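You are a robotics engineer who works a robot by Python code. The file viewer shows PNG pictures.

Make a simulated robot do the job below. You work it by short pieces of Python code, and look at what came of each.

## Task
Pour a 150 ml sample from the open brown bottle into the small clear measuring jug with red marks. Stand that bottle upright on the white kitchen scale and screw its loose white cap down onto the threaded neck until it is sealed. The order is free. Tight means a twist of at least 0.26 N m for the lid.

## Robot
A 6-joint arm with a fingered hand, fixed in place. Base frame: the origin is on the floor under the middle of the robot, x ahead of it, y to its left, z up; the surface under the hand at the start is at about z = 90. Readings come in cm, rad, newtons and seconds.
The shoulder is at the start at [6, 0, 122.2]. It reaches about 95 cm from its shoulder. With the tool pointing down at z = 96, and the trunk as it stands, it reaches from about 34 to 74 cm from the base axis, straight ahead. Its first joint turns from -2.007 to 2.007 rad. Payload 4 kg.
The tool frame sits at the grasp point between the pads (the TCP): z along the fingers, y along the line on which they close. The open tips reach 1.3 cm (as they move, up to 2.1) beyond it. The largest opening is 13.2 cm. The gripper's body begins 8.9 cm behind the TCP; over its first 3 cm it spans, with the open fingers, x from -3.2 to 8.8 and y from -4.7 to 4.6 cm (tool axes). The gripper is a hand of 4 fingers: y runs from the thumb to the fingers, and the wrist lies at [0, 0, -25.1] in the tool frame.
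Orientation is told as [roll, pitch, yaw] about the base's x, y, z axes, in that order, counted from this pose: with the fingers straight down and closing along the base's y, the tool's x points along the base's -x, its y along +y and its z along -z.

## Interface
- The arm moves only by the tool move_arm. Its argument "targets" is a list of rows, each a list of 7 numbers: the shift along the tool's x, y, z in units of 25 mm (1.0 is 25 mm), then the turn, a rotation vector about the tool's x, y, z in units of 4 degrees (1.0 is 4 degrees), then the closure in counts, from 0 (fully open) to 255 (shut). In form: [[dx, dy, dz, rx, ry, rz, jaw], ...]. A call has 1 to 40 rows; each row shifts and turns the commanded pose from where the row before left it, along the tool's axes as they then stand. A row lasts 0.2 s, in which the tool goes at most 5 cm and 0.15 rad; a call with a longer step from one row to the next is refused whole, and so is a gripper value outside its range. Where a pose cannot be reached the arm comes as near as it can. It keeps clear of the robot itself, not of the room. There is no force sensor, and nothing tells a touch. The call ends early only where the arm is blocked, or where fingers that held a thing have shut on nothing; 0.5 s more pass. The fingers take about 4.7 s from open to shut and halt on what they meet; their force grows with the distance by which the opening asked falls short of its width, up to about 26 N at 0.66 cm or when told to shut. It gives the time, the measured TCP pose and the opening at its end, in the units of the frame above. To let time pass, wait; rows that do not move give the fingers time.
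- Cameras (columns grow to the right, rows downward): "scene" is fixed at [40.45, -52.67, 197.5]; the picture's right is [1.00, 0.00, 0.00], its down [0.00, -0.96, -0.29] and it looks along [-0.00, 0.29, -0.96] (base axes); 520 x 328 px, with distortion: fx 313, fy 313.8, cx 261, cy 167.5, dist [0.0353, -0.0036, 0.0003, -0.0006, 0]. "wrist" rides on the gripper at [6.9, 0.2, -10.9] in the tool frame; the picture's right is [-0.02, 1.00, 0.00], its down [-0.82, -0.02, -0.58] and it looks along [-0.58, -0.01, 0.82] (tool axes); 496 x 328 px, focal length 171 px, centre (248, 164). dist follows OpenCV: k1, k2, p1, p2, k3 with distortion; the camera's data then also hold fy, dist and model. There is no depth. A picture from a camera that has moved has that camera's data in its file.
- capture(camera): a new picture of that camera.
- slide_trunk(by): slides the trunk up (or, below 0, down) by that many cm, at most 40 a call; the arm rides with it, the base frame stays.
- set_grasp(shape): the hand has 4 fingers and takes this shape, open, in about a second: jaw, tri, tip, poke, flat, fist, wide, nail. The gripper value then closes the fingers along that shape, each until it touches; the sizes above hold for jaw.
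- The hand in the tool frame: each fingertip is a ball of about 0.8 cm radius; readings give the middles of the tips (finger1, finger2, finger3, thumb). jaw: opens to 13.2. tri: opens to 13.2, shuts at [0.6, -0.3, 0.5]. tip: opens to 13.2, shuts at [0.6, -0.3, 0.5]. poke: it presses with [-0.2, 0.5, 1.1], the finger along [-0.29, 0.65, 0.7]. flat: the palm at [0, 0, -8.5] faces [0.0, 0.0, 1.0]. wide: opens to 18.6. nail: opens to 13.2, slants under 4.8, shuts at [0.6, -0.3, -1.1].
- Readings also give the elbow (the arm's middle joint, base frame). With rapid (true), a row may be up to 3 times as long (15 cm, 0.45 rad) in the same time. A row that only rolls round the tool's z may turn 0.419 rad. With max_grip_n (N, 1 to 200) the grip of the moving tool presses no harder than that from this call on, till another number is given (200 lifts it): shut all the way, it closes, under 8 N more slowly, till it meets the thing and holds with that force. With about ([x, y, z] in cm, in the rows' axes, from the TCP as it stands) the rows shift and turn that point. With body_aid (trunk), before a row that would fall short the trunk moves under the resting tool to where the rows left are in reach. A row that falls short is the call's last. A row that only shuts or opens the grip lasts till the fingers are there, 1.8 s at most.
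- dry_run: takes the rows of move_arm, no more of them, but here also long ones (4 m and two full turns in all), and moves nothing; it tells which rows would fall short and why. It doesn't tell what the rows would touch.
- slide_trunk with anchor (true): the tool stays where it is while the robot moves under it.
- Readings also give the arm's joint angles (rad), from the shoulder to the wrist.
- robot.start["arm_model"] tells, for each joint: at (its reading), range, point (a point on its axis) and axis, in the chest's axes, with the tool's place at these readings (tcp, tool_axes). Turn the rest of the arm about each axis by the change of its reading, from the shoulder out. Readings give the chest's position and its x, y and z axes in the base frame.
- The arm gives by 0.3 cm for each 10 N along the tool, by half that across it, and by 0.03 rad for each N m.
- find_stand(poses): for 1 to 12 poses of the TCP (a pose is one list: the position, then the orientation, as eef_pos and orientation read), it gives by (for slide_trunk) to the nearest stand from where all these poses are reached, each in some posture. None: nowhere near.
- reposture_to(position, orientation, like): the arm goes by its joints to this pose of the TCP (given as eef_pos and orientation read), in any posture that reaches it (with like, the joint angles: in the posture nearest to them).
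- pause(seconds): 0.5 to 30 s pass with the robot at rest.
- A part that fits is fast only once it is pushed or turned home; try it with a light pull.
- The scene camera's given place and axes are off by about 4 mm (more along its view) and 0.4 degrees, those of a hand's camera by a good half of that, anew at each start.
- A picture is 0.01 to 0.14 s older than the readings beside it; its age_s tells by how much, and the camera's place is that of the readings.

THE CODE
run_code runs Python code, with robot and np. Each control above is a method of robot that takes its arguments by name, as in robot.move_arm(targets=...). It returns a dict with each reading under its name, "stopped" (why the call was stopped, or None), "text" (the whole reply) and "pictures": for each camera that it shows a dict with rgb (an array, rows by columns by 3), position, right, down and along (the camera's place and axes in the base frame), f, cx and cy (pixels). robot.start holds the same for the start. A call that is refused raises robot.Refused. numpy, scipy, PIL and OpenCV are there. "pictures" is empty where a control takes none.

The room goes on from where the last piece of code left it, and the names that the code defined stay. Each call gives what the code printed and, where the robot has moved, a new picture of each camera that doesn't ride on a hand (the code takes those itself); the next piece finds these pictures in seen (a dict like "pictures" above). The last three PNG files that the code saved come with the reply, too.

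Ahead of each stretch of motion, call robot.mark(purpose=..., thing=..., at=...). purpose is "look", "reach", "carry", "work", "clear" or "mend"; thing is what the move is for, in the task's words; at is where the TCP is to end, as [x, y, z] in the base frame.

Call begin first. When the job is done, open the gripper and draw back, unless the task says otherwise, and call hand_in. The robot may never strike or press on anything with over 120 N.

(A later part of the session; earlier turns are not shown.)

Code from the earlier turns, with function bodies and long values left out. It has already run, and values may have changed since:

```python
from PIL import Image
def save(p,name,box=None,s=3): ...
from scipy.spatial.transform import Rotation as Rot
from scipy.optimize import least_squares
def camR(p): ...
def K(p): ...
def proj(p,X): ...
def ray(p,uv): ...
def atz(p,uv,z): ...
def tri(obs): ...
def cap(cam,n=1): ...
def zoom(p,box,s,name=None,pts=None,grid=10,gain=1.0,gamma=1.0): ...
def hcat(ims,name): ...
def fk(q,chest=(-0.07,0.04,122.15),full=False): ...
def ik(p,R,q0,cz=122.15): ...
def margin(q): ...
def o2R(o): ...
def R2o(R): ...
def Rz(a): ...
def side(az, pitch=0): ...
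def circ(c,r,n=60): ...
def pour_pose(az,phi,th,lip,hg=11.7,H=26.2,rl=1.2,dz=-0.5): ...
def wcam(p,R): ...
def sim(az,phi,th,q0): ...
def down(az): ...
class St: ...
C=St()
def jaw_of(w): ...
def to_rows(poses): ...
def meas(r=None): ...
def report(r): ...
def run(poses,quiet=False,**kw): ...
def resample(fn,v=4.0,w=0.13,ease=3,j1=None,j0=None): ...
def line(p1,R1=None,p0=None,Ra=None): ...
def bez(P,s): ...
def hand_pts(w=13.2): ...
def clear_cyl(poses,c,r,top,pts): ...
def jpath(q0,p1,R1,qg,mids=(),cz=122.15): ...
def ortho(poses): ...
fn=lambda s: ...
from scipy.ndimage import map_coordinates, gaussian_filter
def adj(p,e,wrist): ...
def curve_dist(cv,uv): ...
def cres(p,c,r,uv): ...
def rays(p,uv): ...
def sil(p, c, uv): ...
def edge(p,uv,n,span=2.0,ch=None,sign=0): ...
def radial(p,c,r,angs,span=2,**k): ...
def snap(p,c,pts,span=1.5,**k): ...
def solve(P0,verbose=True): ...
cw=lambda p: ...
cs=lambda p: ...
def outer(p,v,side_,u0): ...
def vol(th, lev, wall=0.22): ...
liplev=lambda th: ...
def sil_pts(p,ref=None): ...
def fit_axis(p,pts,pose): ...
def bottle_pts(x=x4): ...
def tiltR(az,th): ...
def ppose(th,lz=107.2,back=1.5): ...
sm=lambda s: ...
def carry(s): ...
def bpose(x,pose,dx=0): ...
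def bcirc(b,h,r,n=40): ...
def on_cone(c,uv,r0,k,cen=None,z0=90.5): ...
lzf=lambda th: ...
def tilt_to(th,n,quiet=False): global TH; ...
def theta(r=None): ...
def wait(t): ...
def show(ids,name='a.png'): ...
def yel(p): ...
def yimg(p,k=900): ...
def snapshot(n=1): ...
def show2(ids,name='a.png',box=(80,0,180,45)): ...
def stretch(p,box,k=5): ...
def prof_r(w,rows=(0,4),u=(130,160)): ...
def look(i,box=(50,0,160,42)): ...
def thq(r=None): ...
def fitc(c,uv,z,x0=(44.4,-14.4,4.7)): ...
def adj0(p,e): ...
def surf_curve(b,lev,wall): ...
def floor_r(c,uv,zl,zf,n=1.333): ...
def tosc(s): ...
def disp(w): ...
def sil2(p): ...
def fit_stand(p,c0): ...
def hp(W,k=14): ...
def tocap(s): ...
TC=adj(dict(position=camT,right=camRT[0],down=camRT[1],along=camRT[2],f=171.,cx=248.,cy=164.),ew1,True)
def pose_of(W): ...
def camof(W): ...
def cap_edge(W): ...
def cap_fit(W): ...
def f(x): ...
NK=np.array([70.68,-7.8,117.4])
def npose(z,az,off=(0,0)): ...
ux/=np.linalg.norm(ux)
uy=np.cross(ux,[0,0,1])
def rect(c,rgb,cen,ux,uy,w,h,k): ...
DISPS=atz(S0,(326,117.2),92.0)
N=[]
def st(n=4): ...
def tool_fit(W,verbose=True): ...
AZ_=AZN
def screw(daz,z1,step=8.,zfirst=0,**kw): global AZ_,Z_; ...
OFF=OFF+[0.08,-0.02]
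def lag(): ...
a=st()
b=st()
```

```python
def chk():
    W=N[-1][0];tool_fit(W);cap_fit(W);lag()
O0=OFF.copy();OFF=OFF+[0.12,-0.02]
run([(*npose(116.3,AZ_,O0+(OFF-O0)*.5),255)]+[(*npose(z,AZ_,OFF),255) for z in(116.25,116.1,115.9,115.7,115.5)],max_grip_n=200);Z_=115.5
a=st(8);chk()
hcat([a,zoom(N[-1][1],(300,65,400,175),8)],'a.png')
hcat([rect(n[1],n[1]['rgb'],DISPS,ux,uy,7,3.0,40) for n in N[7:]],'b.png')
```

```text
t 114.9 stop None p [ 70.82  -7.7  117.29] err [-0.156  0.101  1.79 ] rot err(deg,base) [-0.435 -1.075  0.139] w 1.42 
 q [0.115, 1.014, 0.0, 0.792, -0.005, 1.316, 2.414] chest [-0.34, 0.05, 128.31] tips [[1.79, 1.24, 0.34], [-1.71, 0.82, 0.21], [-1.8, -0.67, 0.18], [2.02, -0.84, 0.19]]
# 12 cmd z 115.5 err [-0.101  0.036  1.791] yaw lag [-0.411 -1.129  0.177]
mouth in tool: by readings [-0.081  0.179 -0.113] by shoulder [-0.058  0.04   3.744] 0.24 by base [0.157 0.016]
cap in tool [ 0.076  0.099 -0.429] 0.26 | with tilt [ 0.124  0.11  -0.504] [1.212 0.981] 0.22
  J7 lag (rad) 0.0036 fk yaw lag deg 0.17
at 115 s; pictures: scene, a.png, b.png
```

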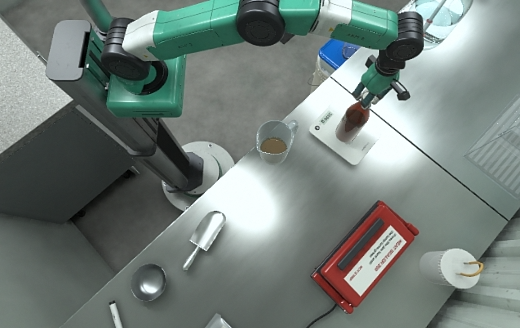

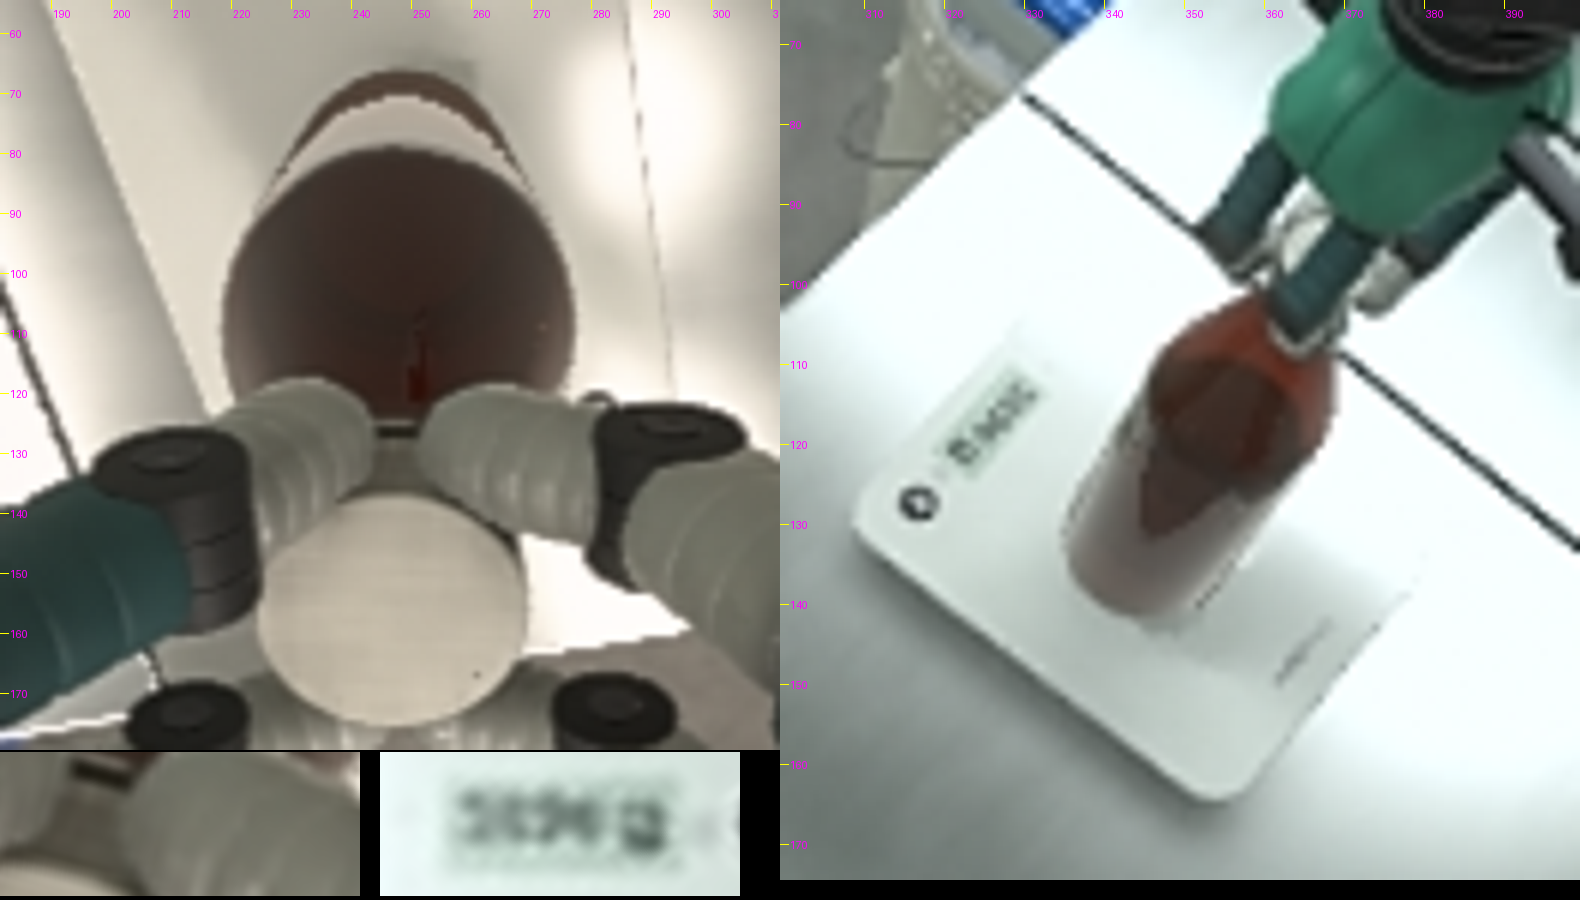

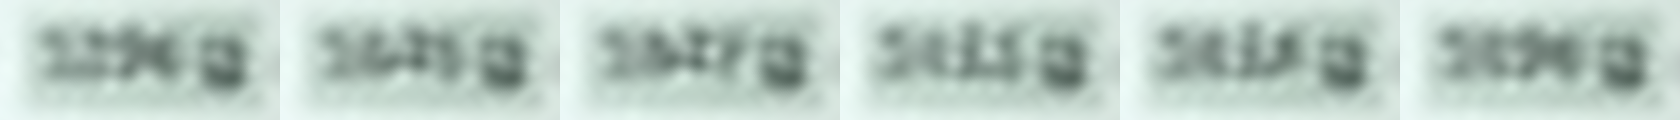

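```python
screw(10,115.45,step=3.4);lag();a=st();chk()
screw(10,115.42,step=3.4);lag();b=st();chk();hcat([a,b],'a.png')
```

```text
t 115.9 stop None p [ 70.95  -7.48 117.35] err [-0.036  0.339  1.9  ] rot err(deg,base) [-0.438 -1.091  0.228] w 1.44 
 q [0.115, 1.021, 0.0, 0.78, -0.003, 1.325, 2.587] chest [-0.32, 0.06, 128.3] tips [[1.78, 1.18, 0.22], [-1.71, 0.82, 0.21], [-1.8, -0.67, 0.18], [2.02, -0.84, 0.19]]
  J7 lag (rad) 0.0051 fk yaw lag deg 0.23
# 13 cmd z 115.45 err [-0.009  0.197  1.871] yaw lag [-0.387 -1.092  0.305]
mouth in tool: by readings [ 0.035  0.344 -0.083] by shoulder [0.008 0.06  3.712] 0.19 by base [0.203 0.007]
cap in tool [ 0.087  0.082 -0.449] 0.41 | with tilt [ 0.153  0.09  -0.552] [0.481 1.471] 0.38
  J7 lag (rad) 0.0051 fk yaw lag deg 0.23
t 116.9 stop None p [ 70.93  -7.66 117.34] err [-0.064  0.178  1.92 ] rot err(deg,base) [-0.375 -1.232  0.717] w 1.47 
 q [0.115, 1.019, 0.0, 0.782, -0.005, 1.321, 2.752] chest [-0.33, 0.04, 128.3] tips [[1.78, 1.18, 0.22], [-1.71, 0.82, 0.21], [-1.8, -0.67, 0.18], [2.02, -0.84, 0.19]]
  J7 lag (rad) 0.0146 fk yaw lag deg 0.8
# 14 cmd z 115.42 err [-0.03   0.103  1.858] yaw lag [-0.41  -1.237  0.69 ]
mouth in tool: by readings [-0.013  0.288 -0.128] by shoulder [0.    0.032 3.724] 0.79 by base [ 0.188 -0.026]
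cap in tool [ 0.051  0.044 -0.382] 0.41 | with tilt [ 0.037  0.035 -0.361] [-0.944 -0.319] 0.43
  J7 lag (rad) 0.0146 fk yaw lag deg 0.8
at 117 s; pictures: scene, a.png
```

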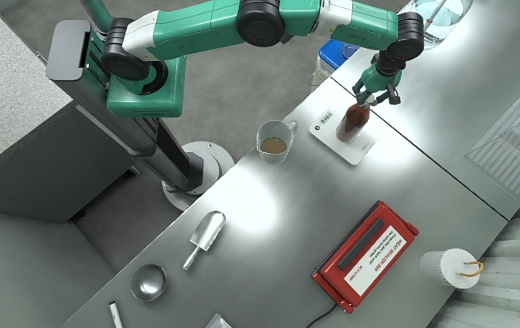

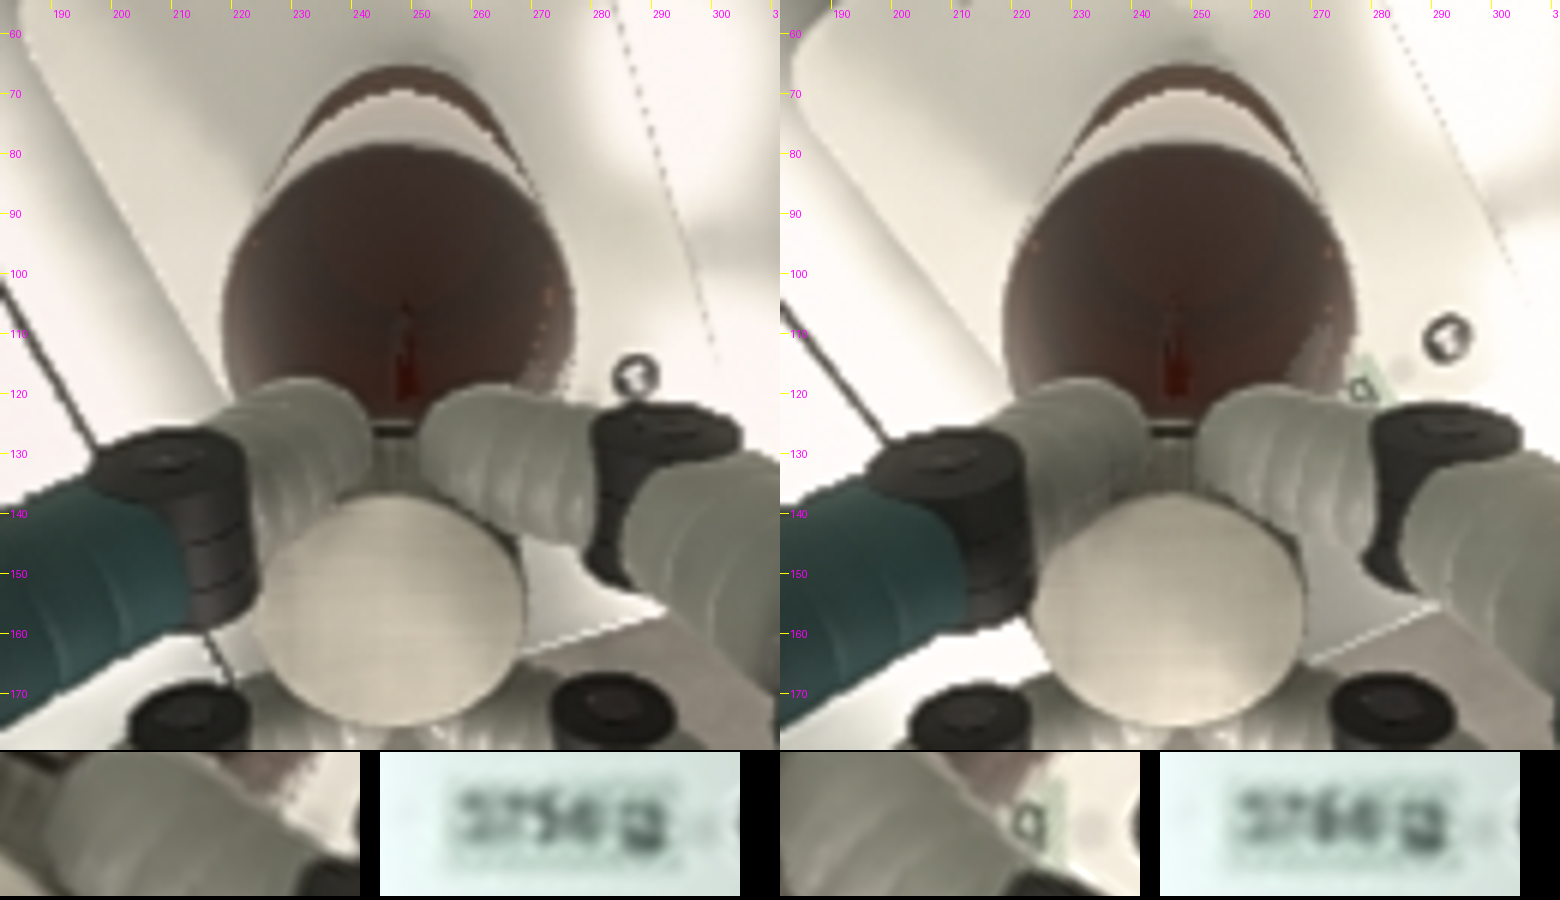

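```python
screw(5.5,115.35,step=2.8);lag()
screw(5.5,115.3,step=2.8);lag();a=st(8);chk()
wait(0.5);lag();report(C.r)
hcat([a,zoom(N[-1][1],(300,65,400,175),8)],'a.png')
def captop(W):
    a=np.array(rect(TC,W['rgb'],np.array([0.03,0.1,-0.3]),np.array([0,1.,0]),np.array([-1.,0,0]),4,4,70)).astype(float).mean(2)
    return Image.fromarray(np.clip((a-gaussian_filter(a,14))*22+128,0,255).astype(np.uint8)).convert('RGB')
hcat([captop(N[k][0]) for k in(7,9,11,13,15)],'b.png')
```

```text
t 117.6 stop None p [ 70.93  -7.68 117.33] err [-0.066  0.17   1.98 ] rot err(deg,base) [-0.277 -0.746  0.77 ] w 1.48 
 q [0.117, 1.026, 0.0, 0.764, -0.003, 1.337, 2.847] chest [-0.31, 0.05, 128.3] tips [[1.78, 1.18, 0.22], [-1.71, 0.82, 0.21], [-1.8, -0.67, 0.18], [2.02, -0.84, 0.19]]
  J7 lag (rad) 0.0156 fk yaw lag deg 0.71
t 118.2 stop None p [ 70.92  -7.72 117.16] err [-0.077  0.141  1.86 ] rot err(deg,base) [-0.557 -0.963  0.887] w 1.49 
 q [0.115, 1.025, 0.0, 0.773, -0.007, 1.332, 2.943] chest [-0.35, 0.06, 128.3] tips [[1.78, 1.18, 0.22], [-1.71, 0.82, 0.21], [-1.8, -0.67, 0.18], [2.0, -1.08, 0.26]]
  J7 lag (rad) 0.0156 fk yaw lag deg 0.88
# 15 cmd z 115.3 err [0.008 0.044 1.898] yaw lag [-0.539 -0.932  0.881]
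mouth in tool: by readings [-0.043  0.32  -0.207] by shoulder [0.039 0.05  3.707] 0.83 by base [0.199 0.012]
cap in tool [ 0.029  0.048 -0.356] 0.83 | with tilt [ 0.046  0.038 -0.386] [-1.512  0.066] 0.83
  J7 lag (rad) 0.0156 fk yaw lag deg 0.88
  J7 lag (rad) 0.0156 fk yaw lag deg 0.88
t 118.7 stop None p [ 70.92  -7.72 117.16] err [-0.077  0.141  1.86 ] rot err(deg,base) [-0.453 -0.839  0.771] w 1.49 
 q [0.115, 1.025, 0.0, 0.771, -0.007, 1.332, 2.943] chest [-0.35, 0.04, 128.3] tips [[1.78, 1.18, 0.22], [-1.71, 0.82, 0.21], [-1.8, -0.67, 0.18], [2.0, -1.08, 0.26]]
at 119 s; pictures: scene, a.png, b.png
```

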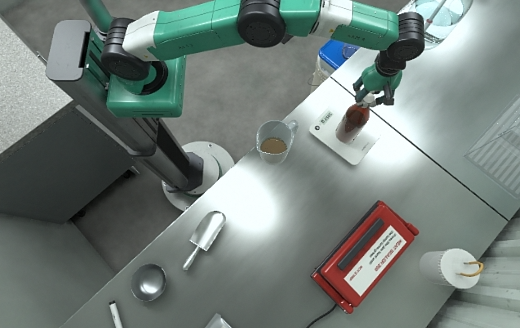

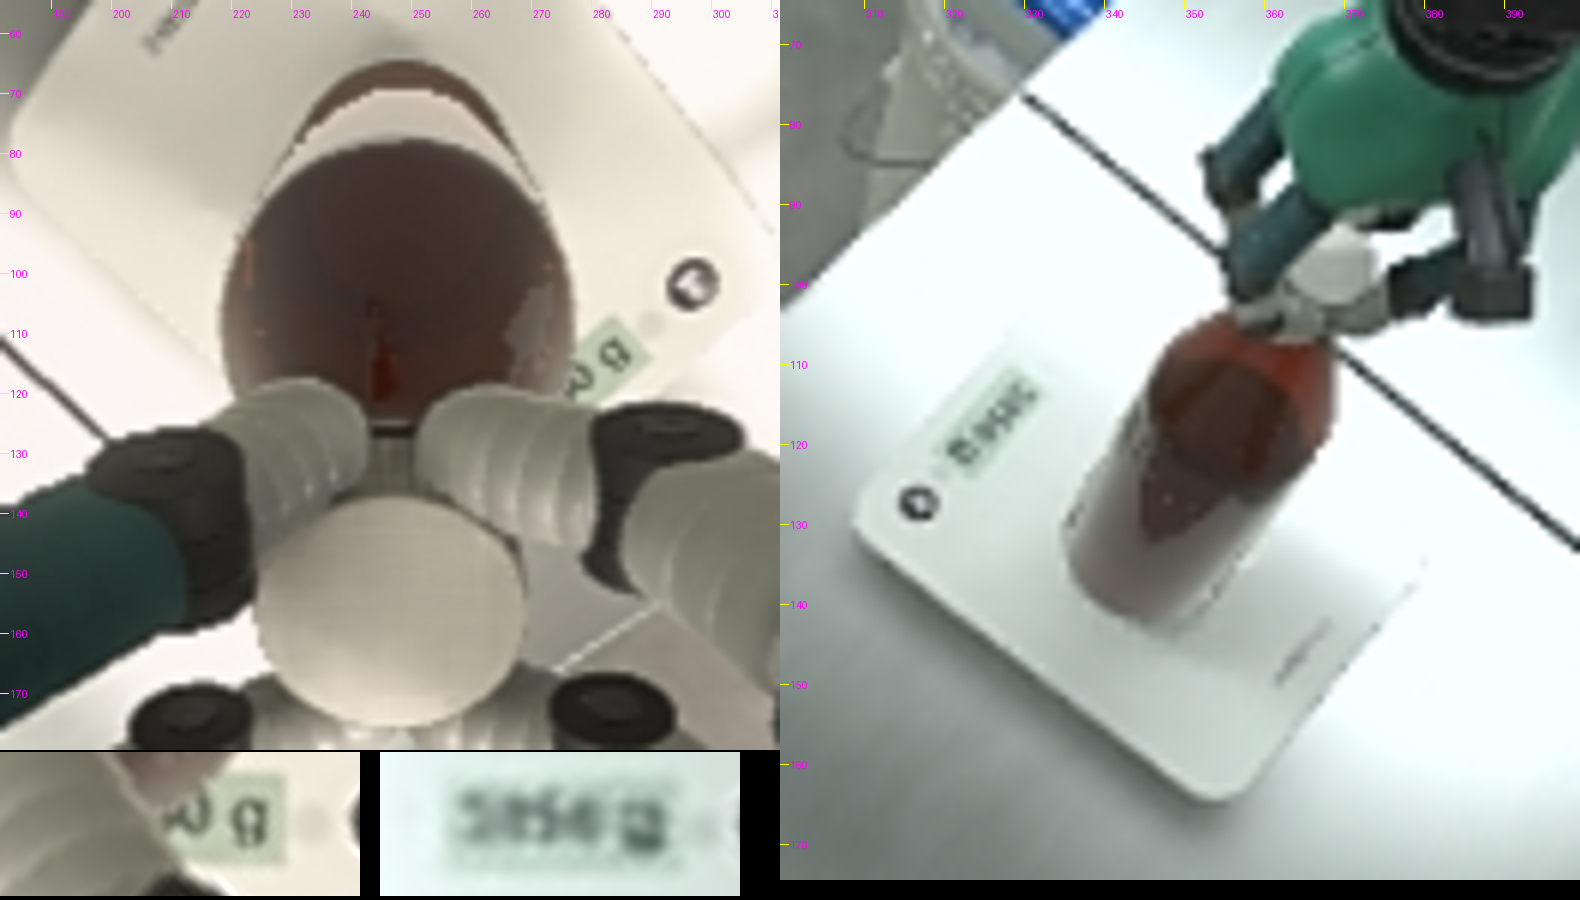

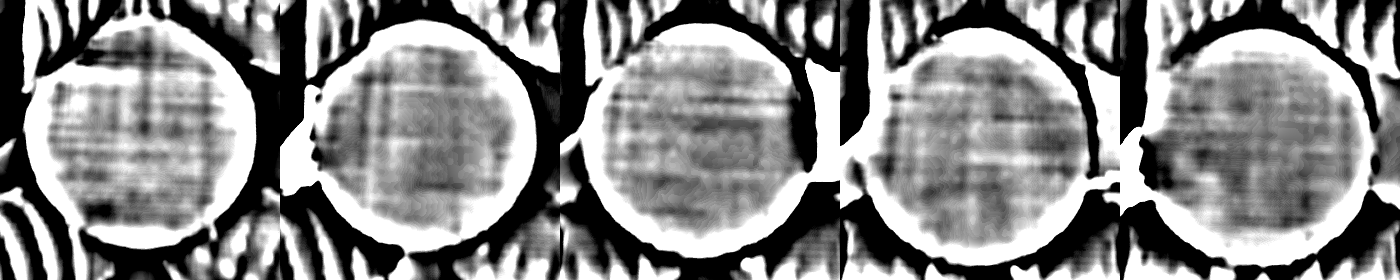

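```python
robot.mark(purpose='work',thing='screw the white cap onto the bottle neck',at=[70.85,-7.8,118.0])
ps=[(*npose(z,AZ_+min(1,(k+1)/2)*1.0,OFF),255) for k,z in enumerate((115.6,116.0,116.4,116.8,117.15,117.35))]
JO=jaw_of(3.6);ps+=[(ps[-1][0],ps[-1][1],JO)]
run(ps);AZ_+=1.0
a=st();print(C.r['width'])
if C.r['width']>3 and not C.r['stopped']:
    run([(*npose(117.35+(118.02-117.35)*k/7,AZ_+8*k,OFF),JO) for k in range(1,8)]);AZ_+=56;Z_=118.02
b=st(10);chk();hcat([a,b],'a.png')
```

```text
t 121.2 stop None p [ 70.94  -7.66 117.4 ] err [-0.057  0.199  0.05 ] rot err(deg,base) [ 0.037  0.233 -0.175] w 3.66 
 q [0.119, 1.031, 0.0, 0.747, 0.0, 1.367, 2.939] chest [-0.12, -0.05, 128.23] tips [[1.79, 2.6, 0.48], [-1.79, 2.55, 0.53], [-1.81, -2.6, 0.51], [1.86, -2.6, 0.54]]
# 16 cmd z 117.35 err [0.023 0.092 0.07 ] yaw lag [ 0.042  0.194 -0.161]
3.66
t 123.0 stop None p [ 70.96  -7.63 118.04] err [0.024 0.134 0.02 ] rot err(deg,base) [-0.223  0.189  0.089] w 3.65 
 q [0.115, 1.023, 0.0, 0.742, -0.003, 1.377, 1.958] chest [-0.15, -0.05, 128.23] tips [[1.79, 2.6, 0.48], [-1.79, 2.55, 0.53], [-1.86, -2.62, 0.5], [1.86, -2.6, 0.54]]
# 17 cmd z 118.02 err [0.04  0.131 0.088] yaw lag [-0.167  0.115  0.191]
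mouth in tool: by readings [-0.179  0.286  0.709] by shoulder [-0.06   0.142  3.756] 0.31 by base [0.143 0.13 ]
cap in tool [0.073 0.116 0.241] 0.75 | with tilt [0.029 0.142 0.32 ] [ 2.414 -0.877] 0.76
  J7 lag (rad) 0.0058 fk yaw lag deg 0.26
at 123 s; pictures: scene, a.png
```

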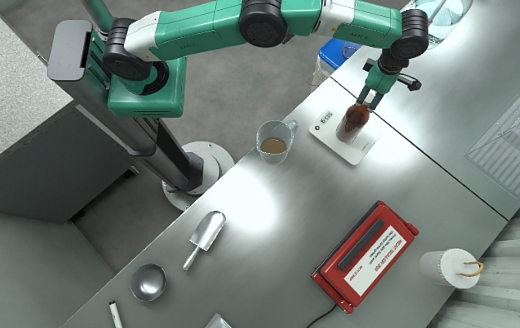

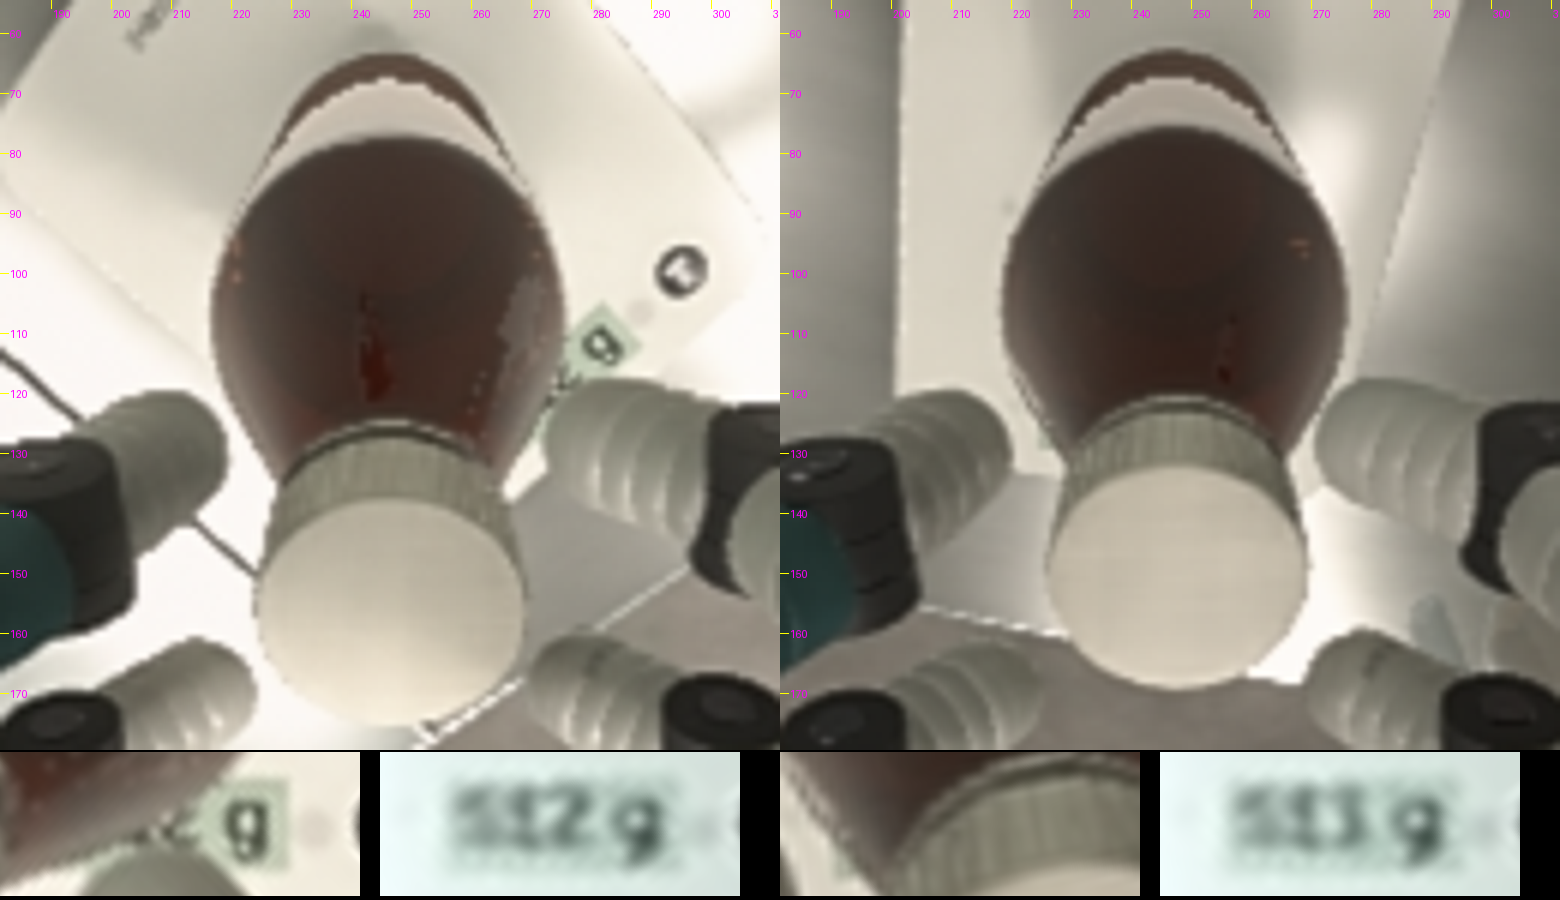

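```python
Z_=117.9
run([(*npose(Z_,AZ_,OFF),JO),(*npose(Z_,AZ_,OFF),255)],max_grip_n=19);a=st();chk()
if C.r['width']>0.9 and not C.r['stopped']:
    run([(*npose(z,AZ_,OFF),255) for z in(117.7,117.4,117.1,116.8,116.5,116.3)]);Z_=116.3
b=st(8);chk();hcat([a,b],'a.png')
```

```text
t 126.2 stop None p [ 70.92  -7.51 117.78] err [-0.016  0.254 -0.12 ] rot err(deg,base) [-0.223  0.189  0.032] w 1.23 
 q [0.115, 1.021, 0.0, 0.754, -0.003, 1.367, 1.962] chest [-0.08, -0.06, 128.23] tips [[1.79, 1.29, 0.37], [-1.8, 0.74, 0.41], [-1.79, -0.86, 0.37], [1.99, -1.4, 0.38]]
# 18 cmd z 117.9 err [ 0.058  0.214 -0.106] yaw lag [-0.174  0.137  0.024]
mouth in tool: by readings [-0.154  0.369  0.395] by shoulder [-0.028  0.073  3.692] 0.28 by base [0.081 0.072]
cap in tool [ 0.151 -0.063 -0.018] 0.28 | with tilt [ 0.188 -0.061 -0.091] [-0.004  1.481] 0.24
  J7 lag (rad) 0.0018 fk yaw lag deg 0.03
t 127.7 stop None p [ 70.73  -7.64 117.59] err [-0.206  0.124  1.29 ] rot err(deg,base) [-0.149 -0.507  0.089] w 1.3 
 q [0.115, 1.018, 0.0, 0.777, -0.002, 1.342, 1.96] chest [-0.2, 0.15, 128.21] tips [[1.79, 1.29, 0.37], [-1.78, 0.65, 0.44], [-1.84, -0.77, 0.25], [2.01, -1.33, 0.38]]
# 19 cmd z 116.3 err [-0.075  0.136  1.234] yaw lag [-0.12  -0.478  0.088]
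mouth in tool: by readings [-0.076  0.238  0.133] by shoulder [ 0.04  -0.014  3.707] 0.26 by base [ 0.179 -0.025]
cap in tool [ 0.125 -0.056 -0.162] 0.67 | with tilt [ 0.136 -0.051 -0.182] [0.518 0.382] 0.66
  J7 lag (rad) 0.0038 fk yaw lag deg 0.14
at 128 s; pictures: scene, a.png
```

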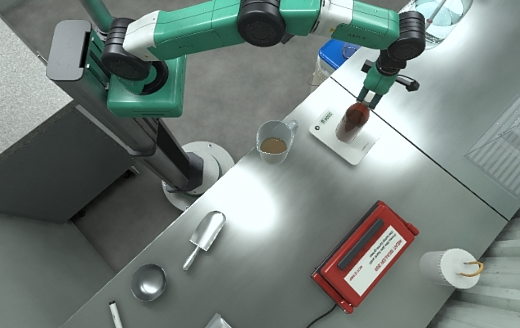

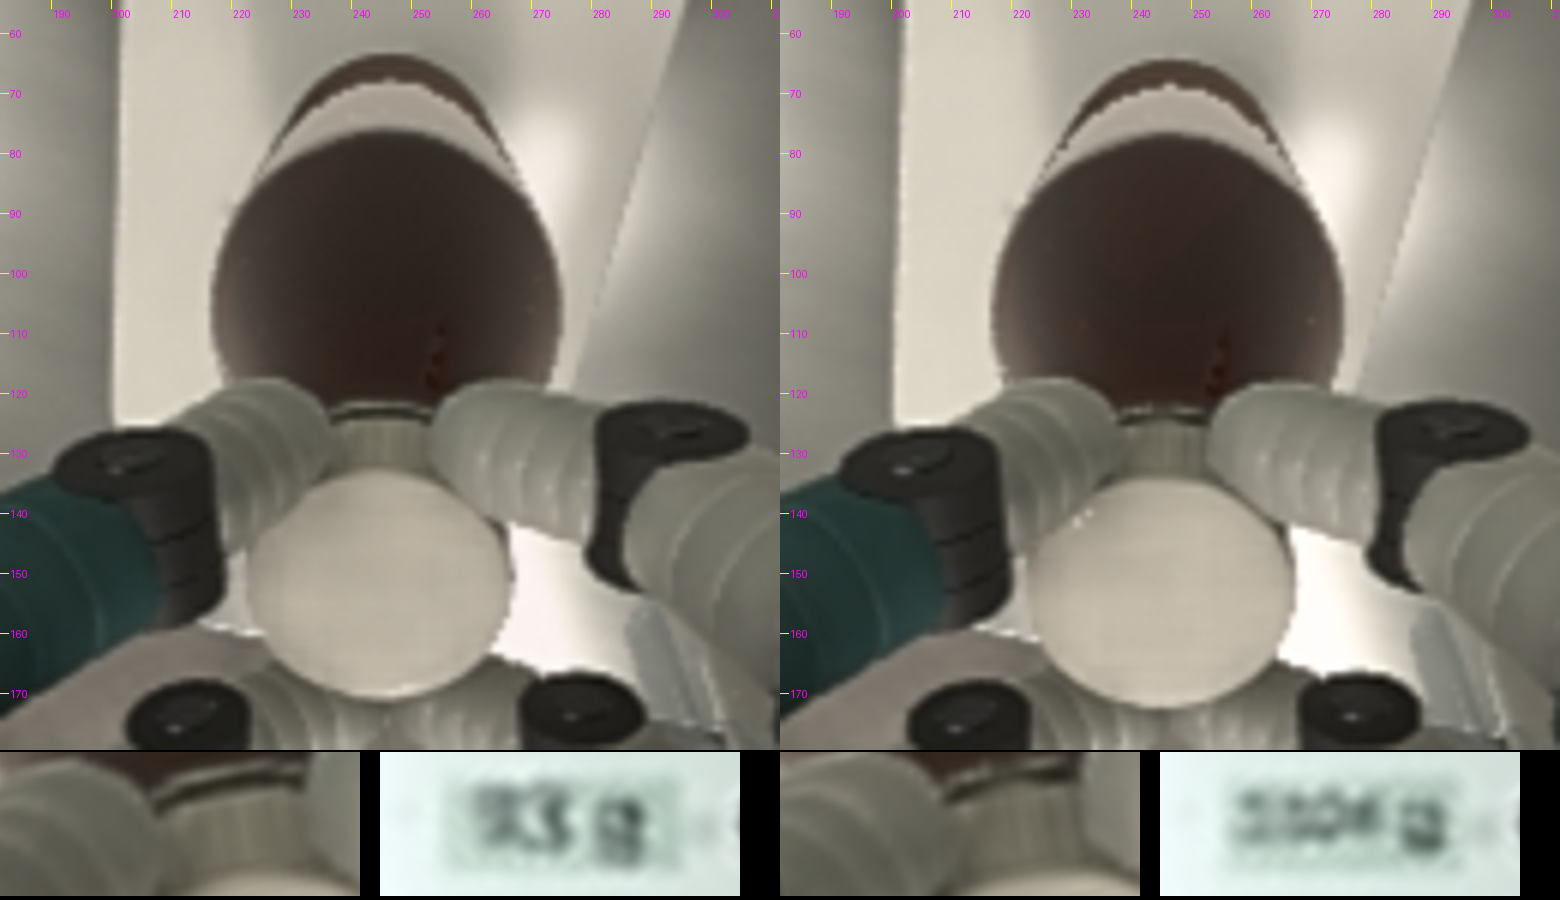

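```python
CT=np.array([0.08,-0.05,0]);OFF=(C.p+C.R@CT)[:2]-NK[:2]+(C.R@np.array([0,0.08,0]))[:2];print(OFF)
run([(*npose(z,AZ_,OFF),255) for z in(116.0,115.7,115.4,115.15,114.95)]);Z_=114.95;a=st();chk()
screw(6,114.95,step=3);lag()
screw(6,114.95,step=3);b=st();chk();hcat([a,b],'a.png')
```

```text
[ 0.311 -0.029]
t 128.9 stop None p [ 70.72  -7.67 117.3 ] err [-0.177  0.164  2.35 ] rot err(deg,base) [-0.332 -1.191  0.035] w 1.4 
 q [0.117, 1.014, 0.0, 0.796, -0.003, 1.314, 1.96] chest [-0.43, 0.1, 128.19] tips [[1.82, 1.2, 0.29], [-1.81, 0.45, 0.3], [-1.84, -0.69, 0.24], [2.04, -1.25, 0.31]]
# 20 cmd z 114.95 err [-0.072  0.175  2.384] yaw lag [-0.287 -1.194  0.076]
mouth in tool: by readings [-0.057  0.193 -0.069] by shoulder [ 0.051 -0.086  3.704] 0.36 by base [ 0.187 -0.104]
cap in tool [ 0.098 -0.077 -0.316] 1.04 | with tilt [-0.03  -0.086 -0.108] [-1.147 -2.723] 0.94
  J7 lag (rad) 0.0038 fk yaw lag deg 0.04
t 129.7 stop None p [ 70.71  -7.66 117.25] err [-0.187  0.165  2.3  ] rot err(deg,base) [-0.194 -0.982  0.363] w 1.41 
 q [0.117, 1.016, 0.0, 0.794, -0.002, 1.316, 2.058] chest [-0.42, 0.11, 128.17] tips [[1.85, 1.13, 0.21], [-1.74, 0.55, 0.22], [-1.84, -0.69, 0.24], [2.04, -1.25, 0.31]]
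  J7 lag (rad) 0.0105 fk yaw lag deg 0.41
t 130.8 stop None p [ 70.85  -7.5  117.27] err [-0.048  0.315  2.32 ] rot err(deg,base) [-0.201 -1.112  0.577] w 1.43 
 q [0.117, 1.016, 0.0, 0.794, 0.0, 1.314, 2.161] chest [-0.38, 0.12, 128.17] tips [[1.85, 1.13, 0.21], [-1.74, 0.55, 0.22], [-1.87, -0.64, 0.17], [1.99, -1.26, 0.43]]
# 21 cmd z 114.95 err [-0.043  0.238  2.288] yaw lag [-0.205 -1.183  0.59 ]
mouth in tool: by readings [ 0.015  0.282 -0.165] by shoulder [ 0.135 -0.007  3.632] 1.01 by base [ 0.184 -0.099]
cap in tool [-0.039 -0.068 -0.159] 0.8 | with tilt [-0.226 -0.067  0.116] [ 0.154 -4.471] 0.7
  J7 lag (rad) 0.0122 fk yaw lag deg 0.48
at 131 s; pictures: scene, a.png
```

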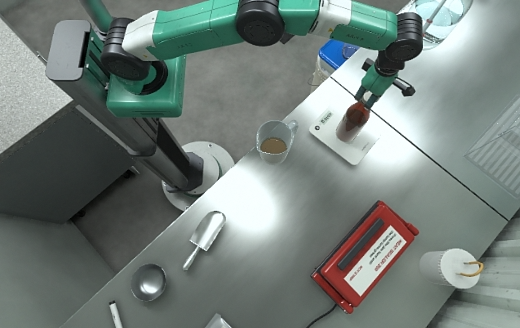

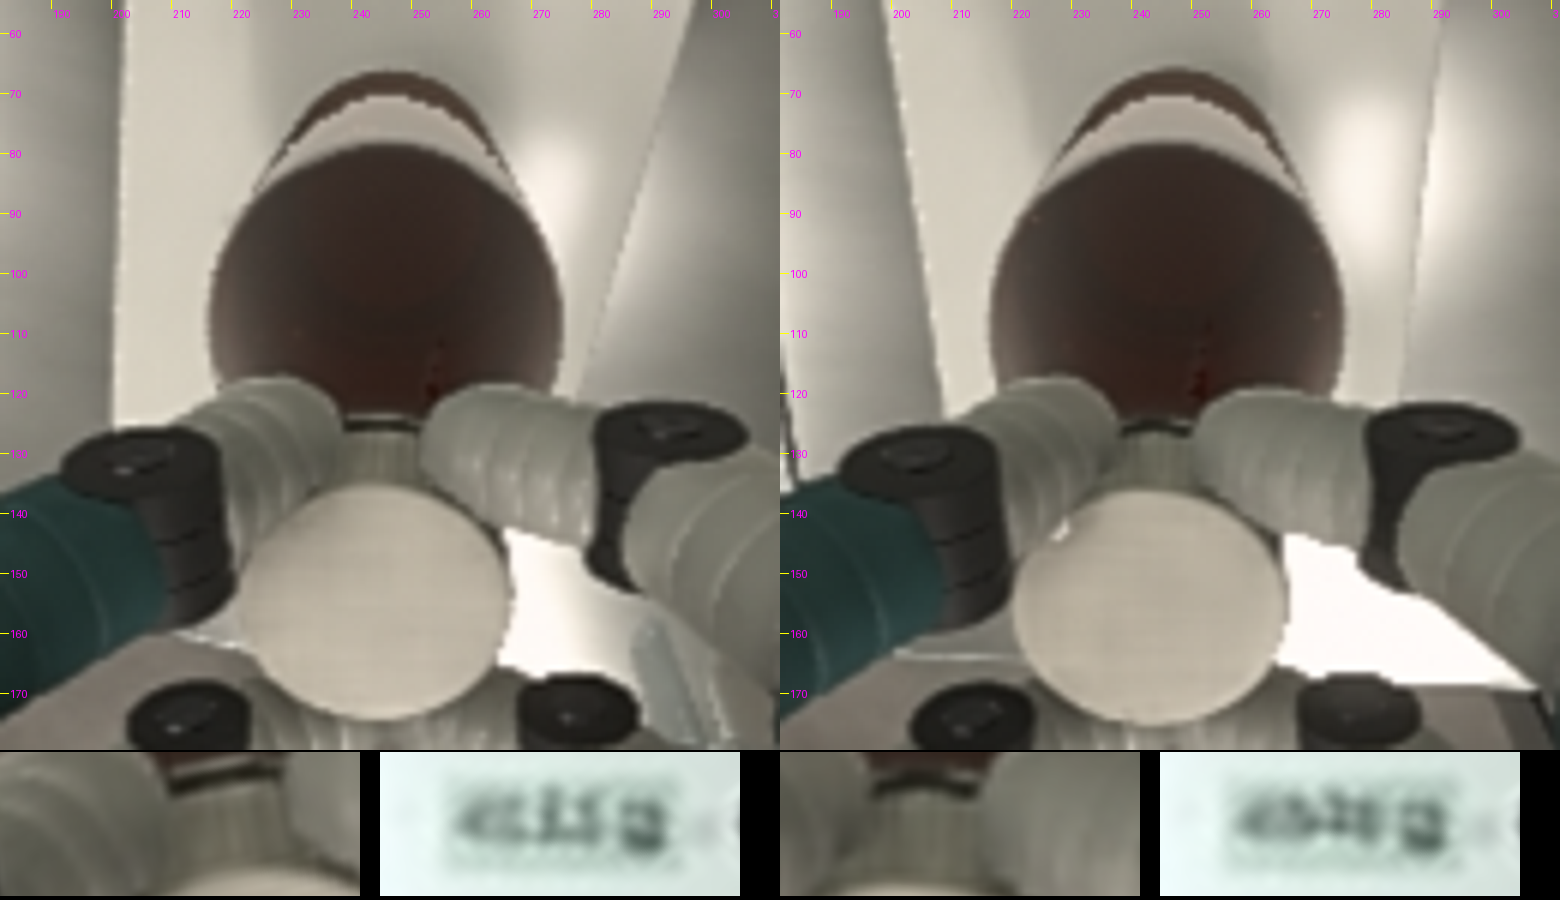

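```python
ims=[]
for z in(114.82,114.72,114.68):
    screw(8,z,step=4);ims.append(st());chk()
    if C.r['stopped']:break
hcat(ims[-2:],'a.png')
hcat([zoom(stretch(N[k][0],(238,126,252,136),5),(232,118,258,142),11,grid=5) for k in range(20,len(N))],'b.png')
```

```text
t 131.7 stop None p [ 70.96  -7.62 117.14] err [0.059 0.182 2.32 ] rot err(deg,base) [-0.045 -1.337  0.673] w 1.46 
 q [0.117, 1.016, 0.0, 0.792, 0.002, 1.312, 2.297] chest [-0.31, 0.07, 128.22] tips [[1.8, 1.02, 0.14], [-1.74, 0.55, 0.22], [-1.87, -0.64, 0.17], [1.99, -1.26, 0.43]]
# 22 cmd z 114.82 err [0.113 0.151 2.332] yaw lag [-0.058 -1.284  0.671]
mouth in tool: by readings [-0.107  0.345 -0.255] by shoulder [0.128 0.132 3.538] 1.59 by base [-0.004  0.214]
cap in tool [-0.022 -0.07  -0.204] 1.2 | with tilt [-0.052 -0.1   -0.156] [-4.15 -1.39] 1.13
  J7 lag (rad) 0.0159 fk yaw lag deg 0.66
t 132.6 stop None p [ 71.02  -7.53 117.01] err [0.114 0.26  2.29 ] rot err(deg,base) [-0.326 -1.381  0.71 ] w 1.47 
 q [0.117, 1.019, 0.0, 0.791, -0.002, 1.311, 2.438] chest [-0.32, 0.06, 128.22] tips [[1.8, 1.01, 0.18], [-1.74, 0.31, 0.21], [-1.81, -0.51, 0.14], [1.99, -1.26, 0.43]]
# 23 cmd z 114.72 err [0.134 0.23  2.348] yaw lag [-0.246 -1.399  0.691]
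mouth in tool: by readings [ 0.006  0.427 -0.34 ] by shoulder [-0.14   0.317  3.812] 1.38 by base [0.043 0.229]
cap in tool [-0.145 -0.036  0.022] 1.27 | with tilt [-0.466  0.007  0.469] [-2.652 -8.156] 1.3
  J7 lag (rad) 0.0145 fk yaw lag deg 0.64
t 133.4 stop None p [ 71.05  -7.54 117.  ] err [0.138 0.238 2.32 ] rot err(deg,base) [-0.65  -1.575  0.635] w 1.45 
 q [0.113, 1.018, 0.0, 0.796, -0.009, 1.306, 2.581] chest [-0.32, 0.05, 128.22] tips [[1.8, 1.01, 0.18], [-1.74, 0.31, 0.21], [-1.8, -0.43, 0.07], [1.99, -1.26, 0.43]]
# 24 cmd z 114.68 err [0.154 0.156 2.315] yaw lag [-0.599 -1.527  0.737]
mouth in tool: by readings [ 0.001  0.417 -0.413] by shoulder [-0.087  0.309  3.809] 1.54 by base [-0.002  0.304]
cap in tool [-0.147 -0.022  0.018] 1.23 | with tilt [-0.478  0.021  0.483] [-2.37  -8.456] 1.28
  J7 lag (rad) 0.0111 fk yaw lag deg 0.78
at 133 s; pictures: scene, a.png, b.png
```

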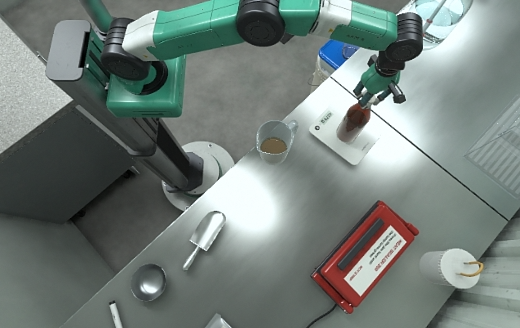

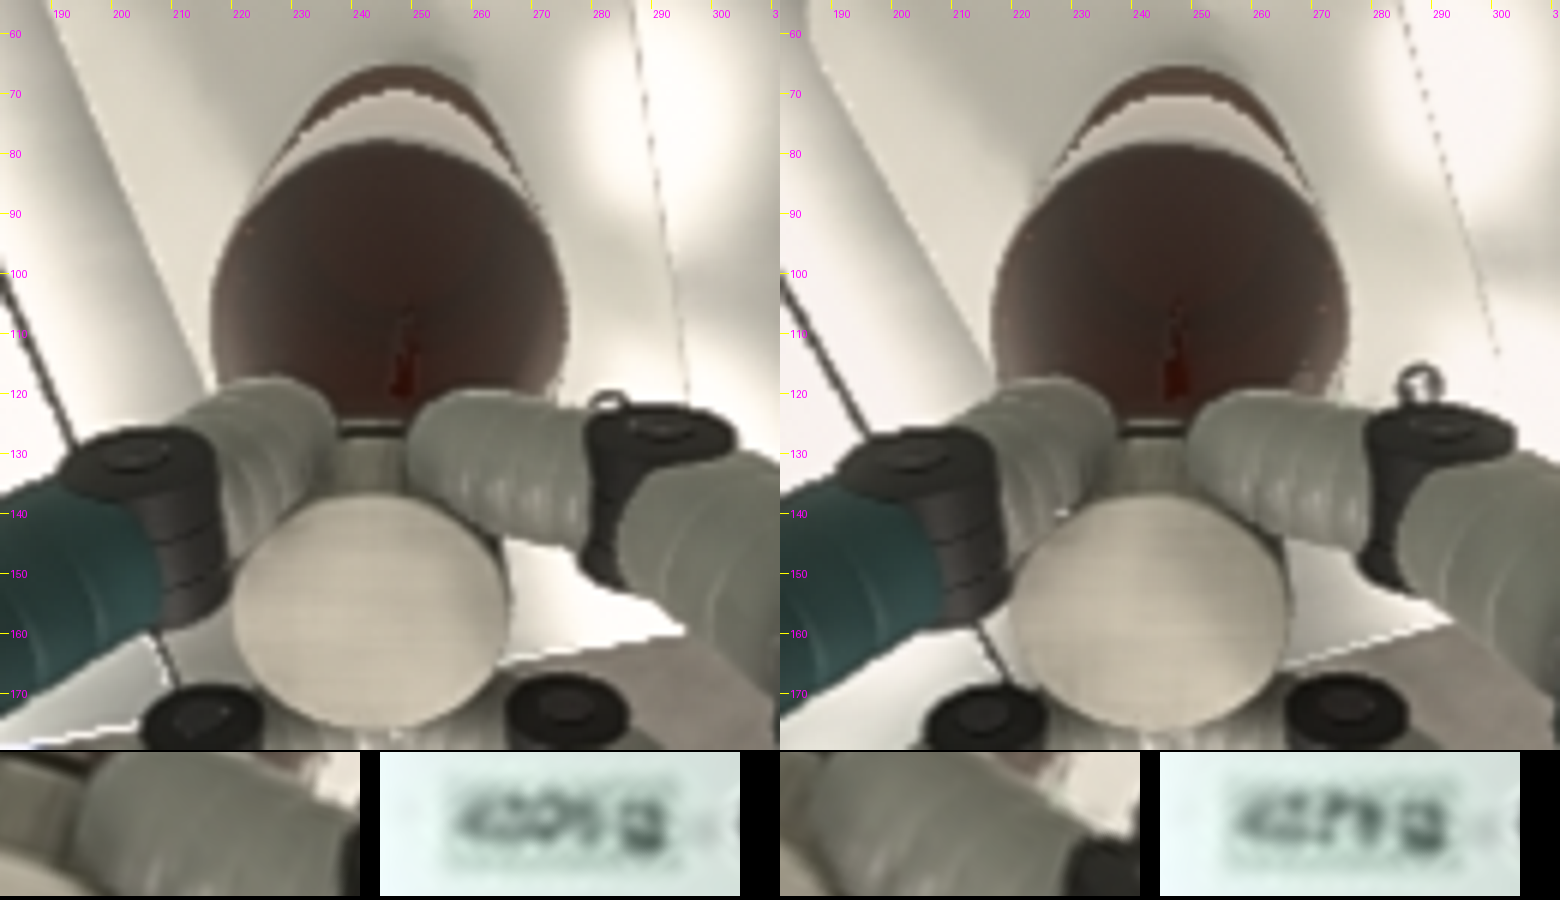

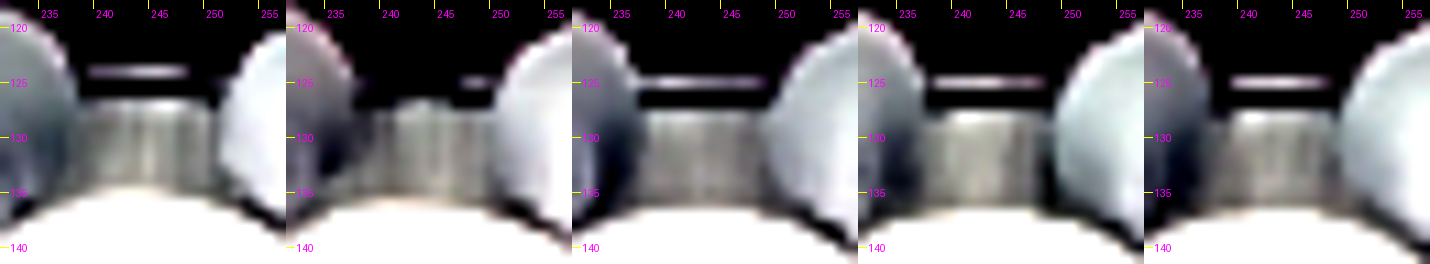

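```python
def cap_fit2(W,x0):
    x=np.array(x0,float)
    for span in(4,2.5,1.5):
        an=np.radians(np.arange(0,360,8));Pn=x+np.c_[1.665*np.cos(an),1.665*np.sin(an),0*an];uv=proj(TC,Pn);e=snap(W,uv.mean(0),uv,span=span)
        s=least_squares(lambda x:cres(TC,x,1.665,e),x,loss='cauchy',f_scale=.3);x=s.x
    print('cap in tool',x,np.median(np.abs(s.fun)).round(2));return x
def base_fit(W):
    p,R=pose_of(W);c=camof(W);x=np.array([70.9,-7.85])
    for span in(3,1.5):
        ba=proj(c,circ([*x,92.7],3.66,72));cb=ba.mean(0);ba=ba[ba[:,1]<cb[1]-9];e=snap(W,cb,ba,span=span,sign=1)
        x=least_squares(lambda x:cres(c,[*x,92.7],3.66,e),x,loss='soft_l1',f_scale=.3).x
    return x-(R@np.array([0.114,-0.06,0]))[:2]
for k in(15,16,17,21,24):
    W=N[k][0];p,R=pose_of(W);x=cap_fit2(W,[0,0,p[2]-117.65]);print(k,'top',p+R@x,'base',base_fit(W))
```

```text
cap in tool [ 0.012  0.057 -0.44 ] 0.15
15 top [ 70.942  -7.83  117.637] base [71.01  -7.955]
cap in tool [-0.061  0.058 -0.338] 0.12
16 top [ 70.958  -7.712 117.759] base [71.003 -7.806]
cap in tool [0.051 0.143 0.335] 0.14
17 top [ 70.952  -7.784 117.774] base [70.966 -7.801]
cap in tool [ 0.157 -0.178 -0.56 ] 0.12
21 top [ 71.079  -7.541 117.802] base [71.    -7.556]
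cap in tool [ 0.193 -0.154 -0.73 ] 0.2
24 top [ 71.269  -7.722 117.732] base [71.318 -7.792]
at 133 s; pictures: none, as the robot has not moved
```

```python
robot.mark(purpose='work',thing='screw the white cap onto the bottle neck',at=[71.3,-7.75,118.3])
O0=OFF.copy();OFF=OFF+[0.1,0.02];zs=(115.0,115.4,115.8,116.2,116.6,116.9,117.1)
ps=[(*npose(z,AZ_+min(1,(k+1)/2)*0.8,O0+(OFF-O0)*(k+1)/len(zs)),255) for k,z in enumerate(zs)]
ps+=[(ps[-1][0],ps[-1][1],JO)];run(ps);AZ_+=.8
a=st();W=N[-1][0];p,R=pose_of(W);x=cap_fit2(W,[0,0,p[2]-117.75]);top=p+R@x;print('top',top,'base',base_fit(W))
if C.r['width']>3 and not C.r['stopped']:
    CT=np.array([0.03,0.03,0]);OFF=(top[:2]+[71.29,-7.75])/2-NK[:2]-[0.04,0.12];AZ_+=32;Z_=119.35
    run(resample(line(*npose(Z_,AZ_,OFF)),v=.6,w=.13,ease=1))
b=st();W=N[-1][0];p,R=pose_of(W);x=cap_fit2(W,[0,0,p[2]-117.75]);print('top',p+R@x,'base',base_fit(W));hcat([a,b],'a.png')
```

```text
t 137.1 stop None p [ 71.07  -7.56 117.05] err [ 0.058  0.199 -0.05 ] rot err(deg,base) [-0.027 -0.077 -0.005] w 3.65 
 q [0.117, 1.03, 0.0, 0.757, -0.002, 1.354, 2.576] chest [0.04, 0.04, 128.25] tips [[1.79, 2.63, 0.47], [-1.79, 2.59, 0.53], [-1.72, -2.57, 0.45], [1.91, -2.6, 0.51]]
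# 25 cmd z 117.1 err [ 0.052  0.124 -0.018] yaw lag [-0.077 -0.047  0.037]
cap in tool [ 0.184 -0.082 -0.523] 0.08
top [ 71.217  -7.765 117.605] base [71.287 -7.825]
t 138.5 stop None p [ 71.13  -7.73 119.36] err [-0.074  0.106  0.01 ] rot err(deg,base) [-0.11  -0.066 -0.034] w 3.65 
 q [0.117, 1.031, 0.0, 0.679, -0.002, 1.429, 2.016] chest [0.05, 0.03, 128.25] tips [[1.79, 2.63, 0.47], [-1.79, 2.59, 0.53], [-1.72, -2.57, 0.45], [1.91, -2.6, 0.51]]
# 26 cmd z 119.35 err [0.06  0.04  0.002] yaw lag [-0.091 -0.047  0.007]
cap in tool [-0.036  0.069  1.831] 0.14
top [ 71.198  -7.838 117.521] base [71.284 -7.902]
at 138 s; pictures: scene, a.png
```

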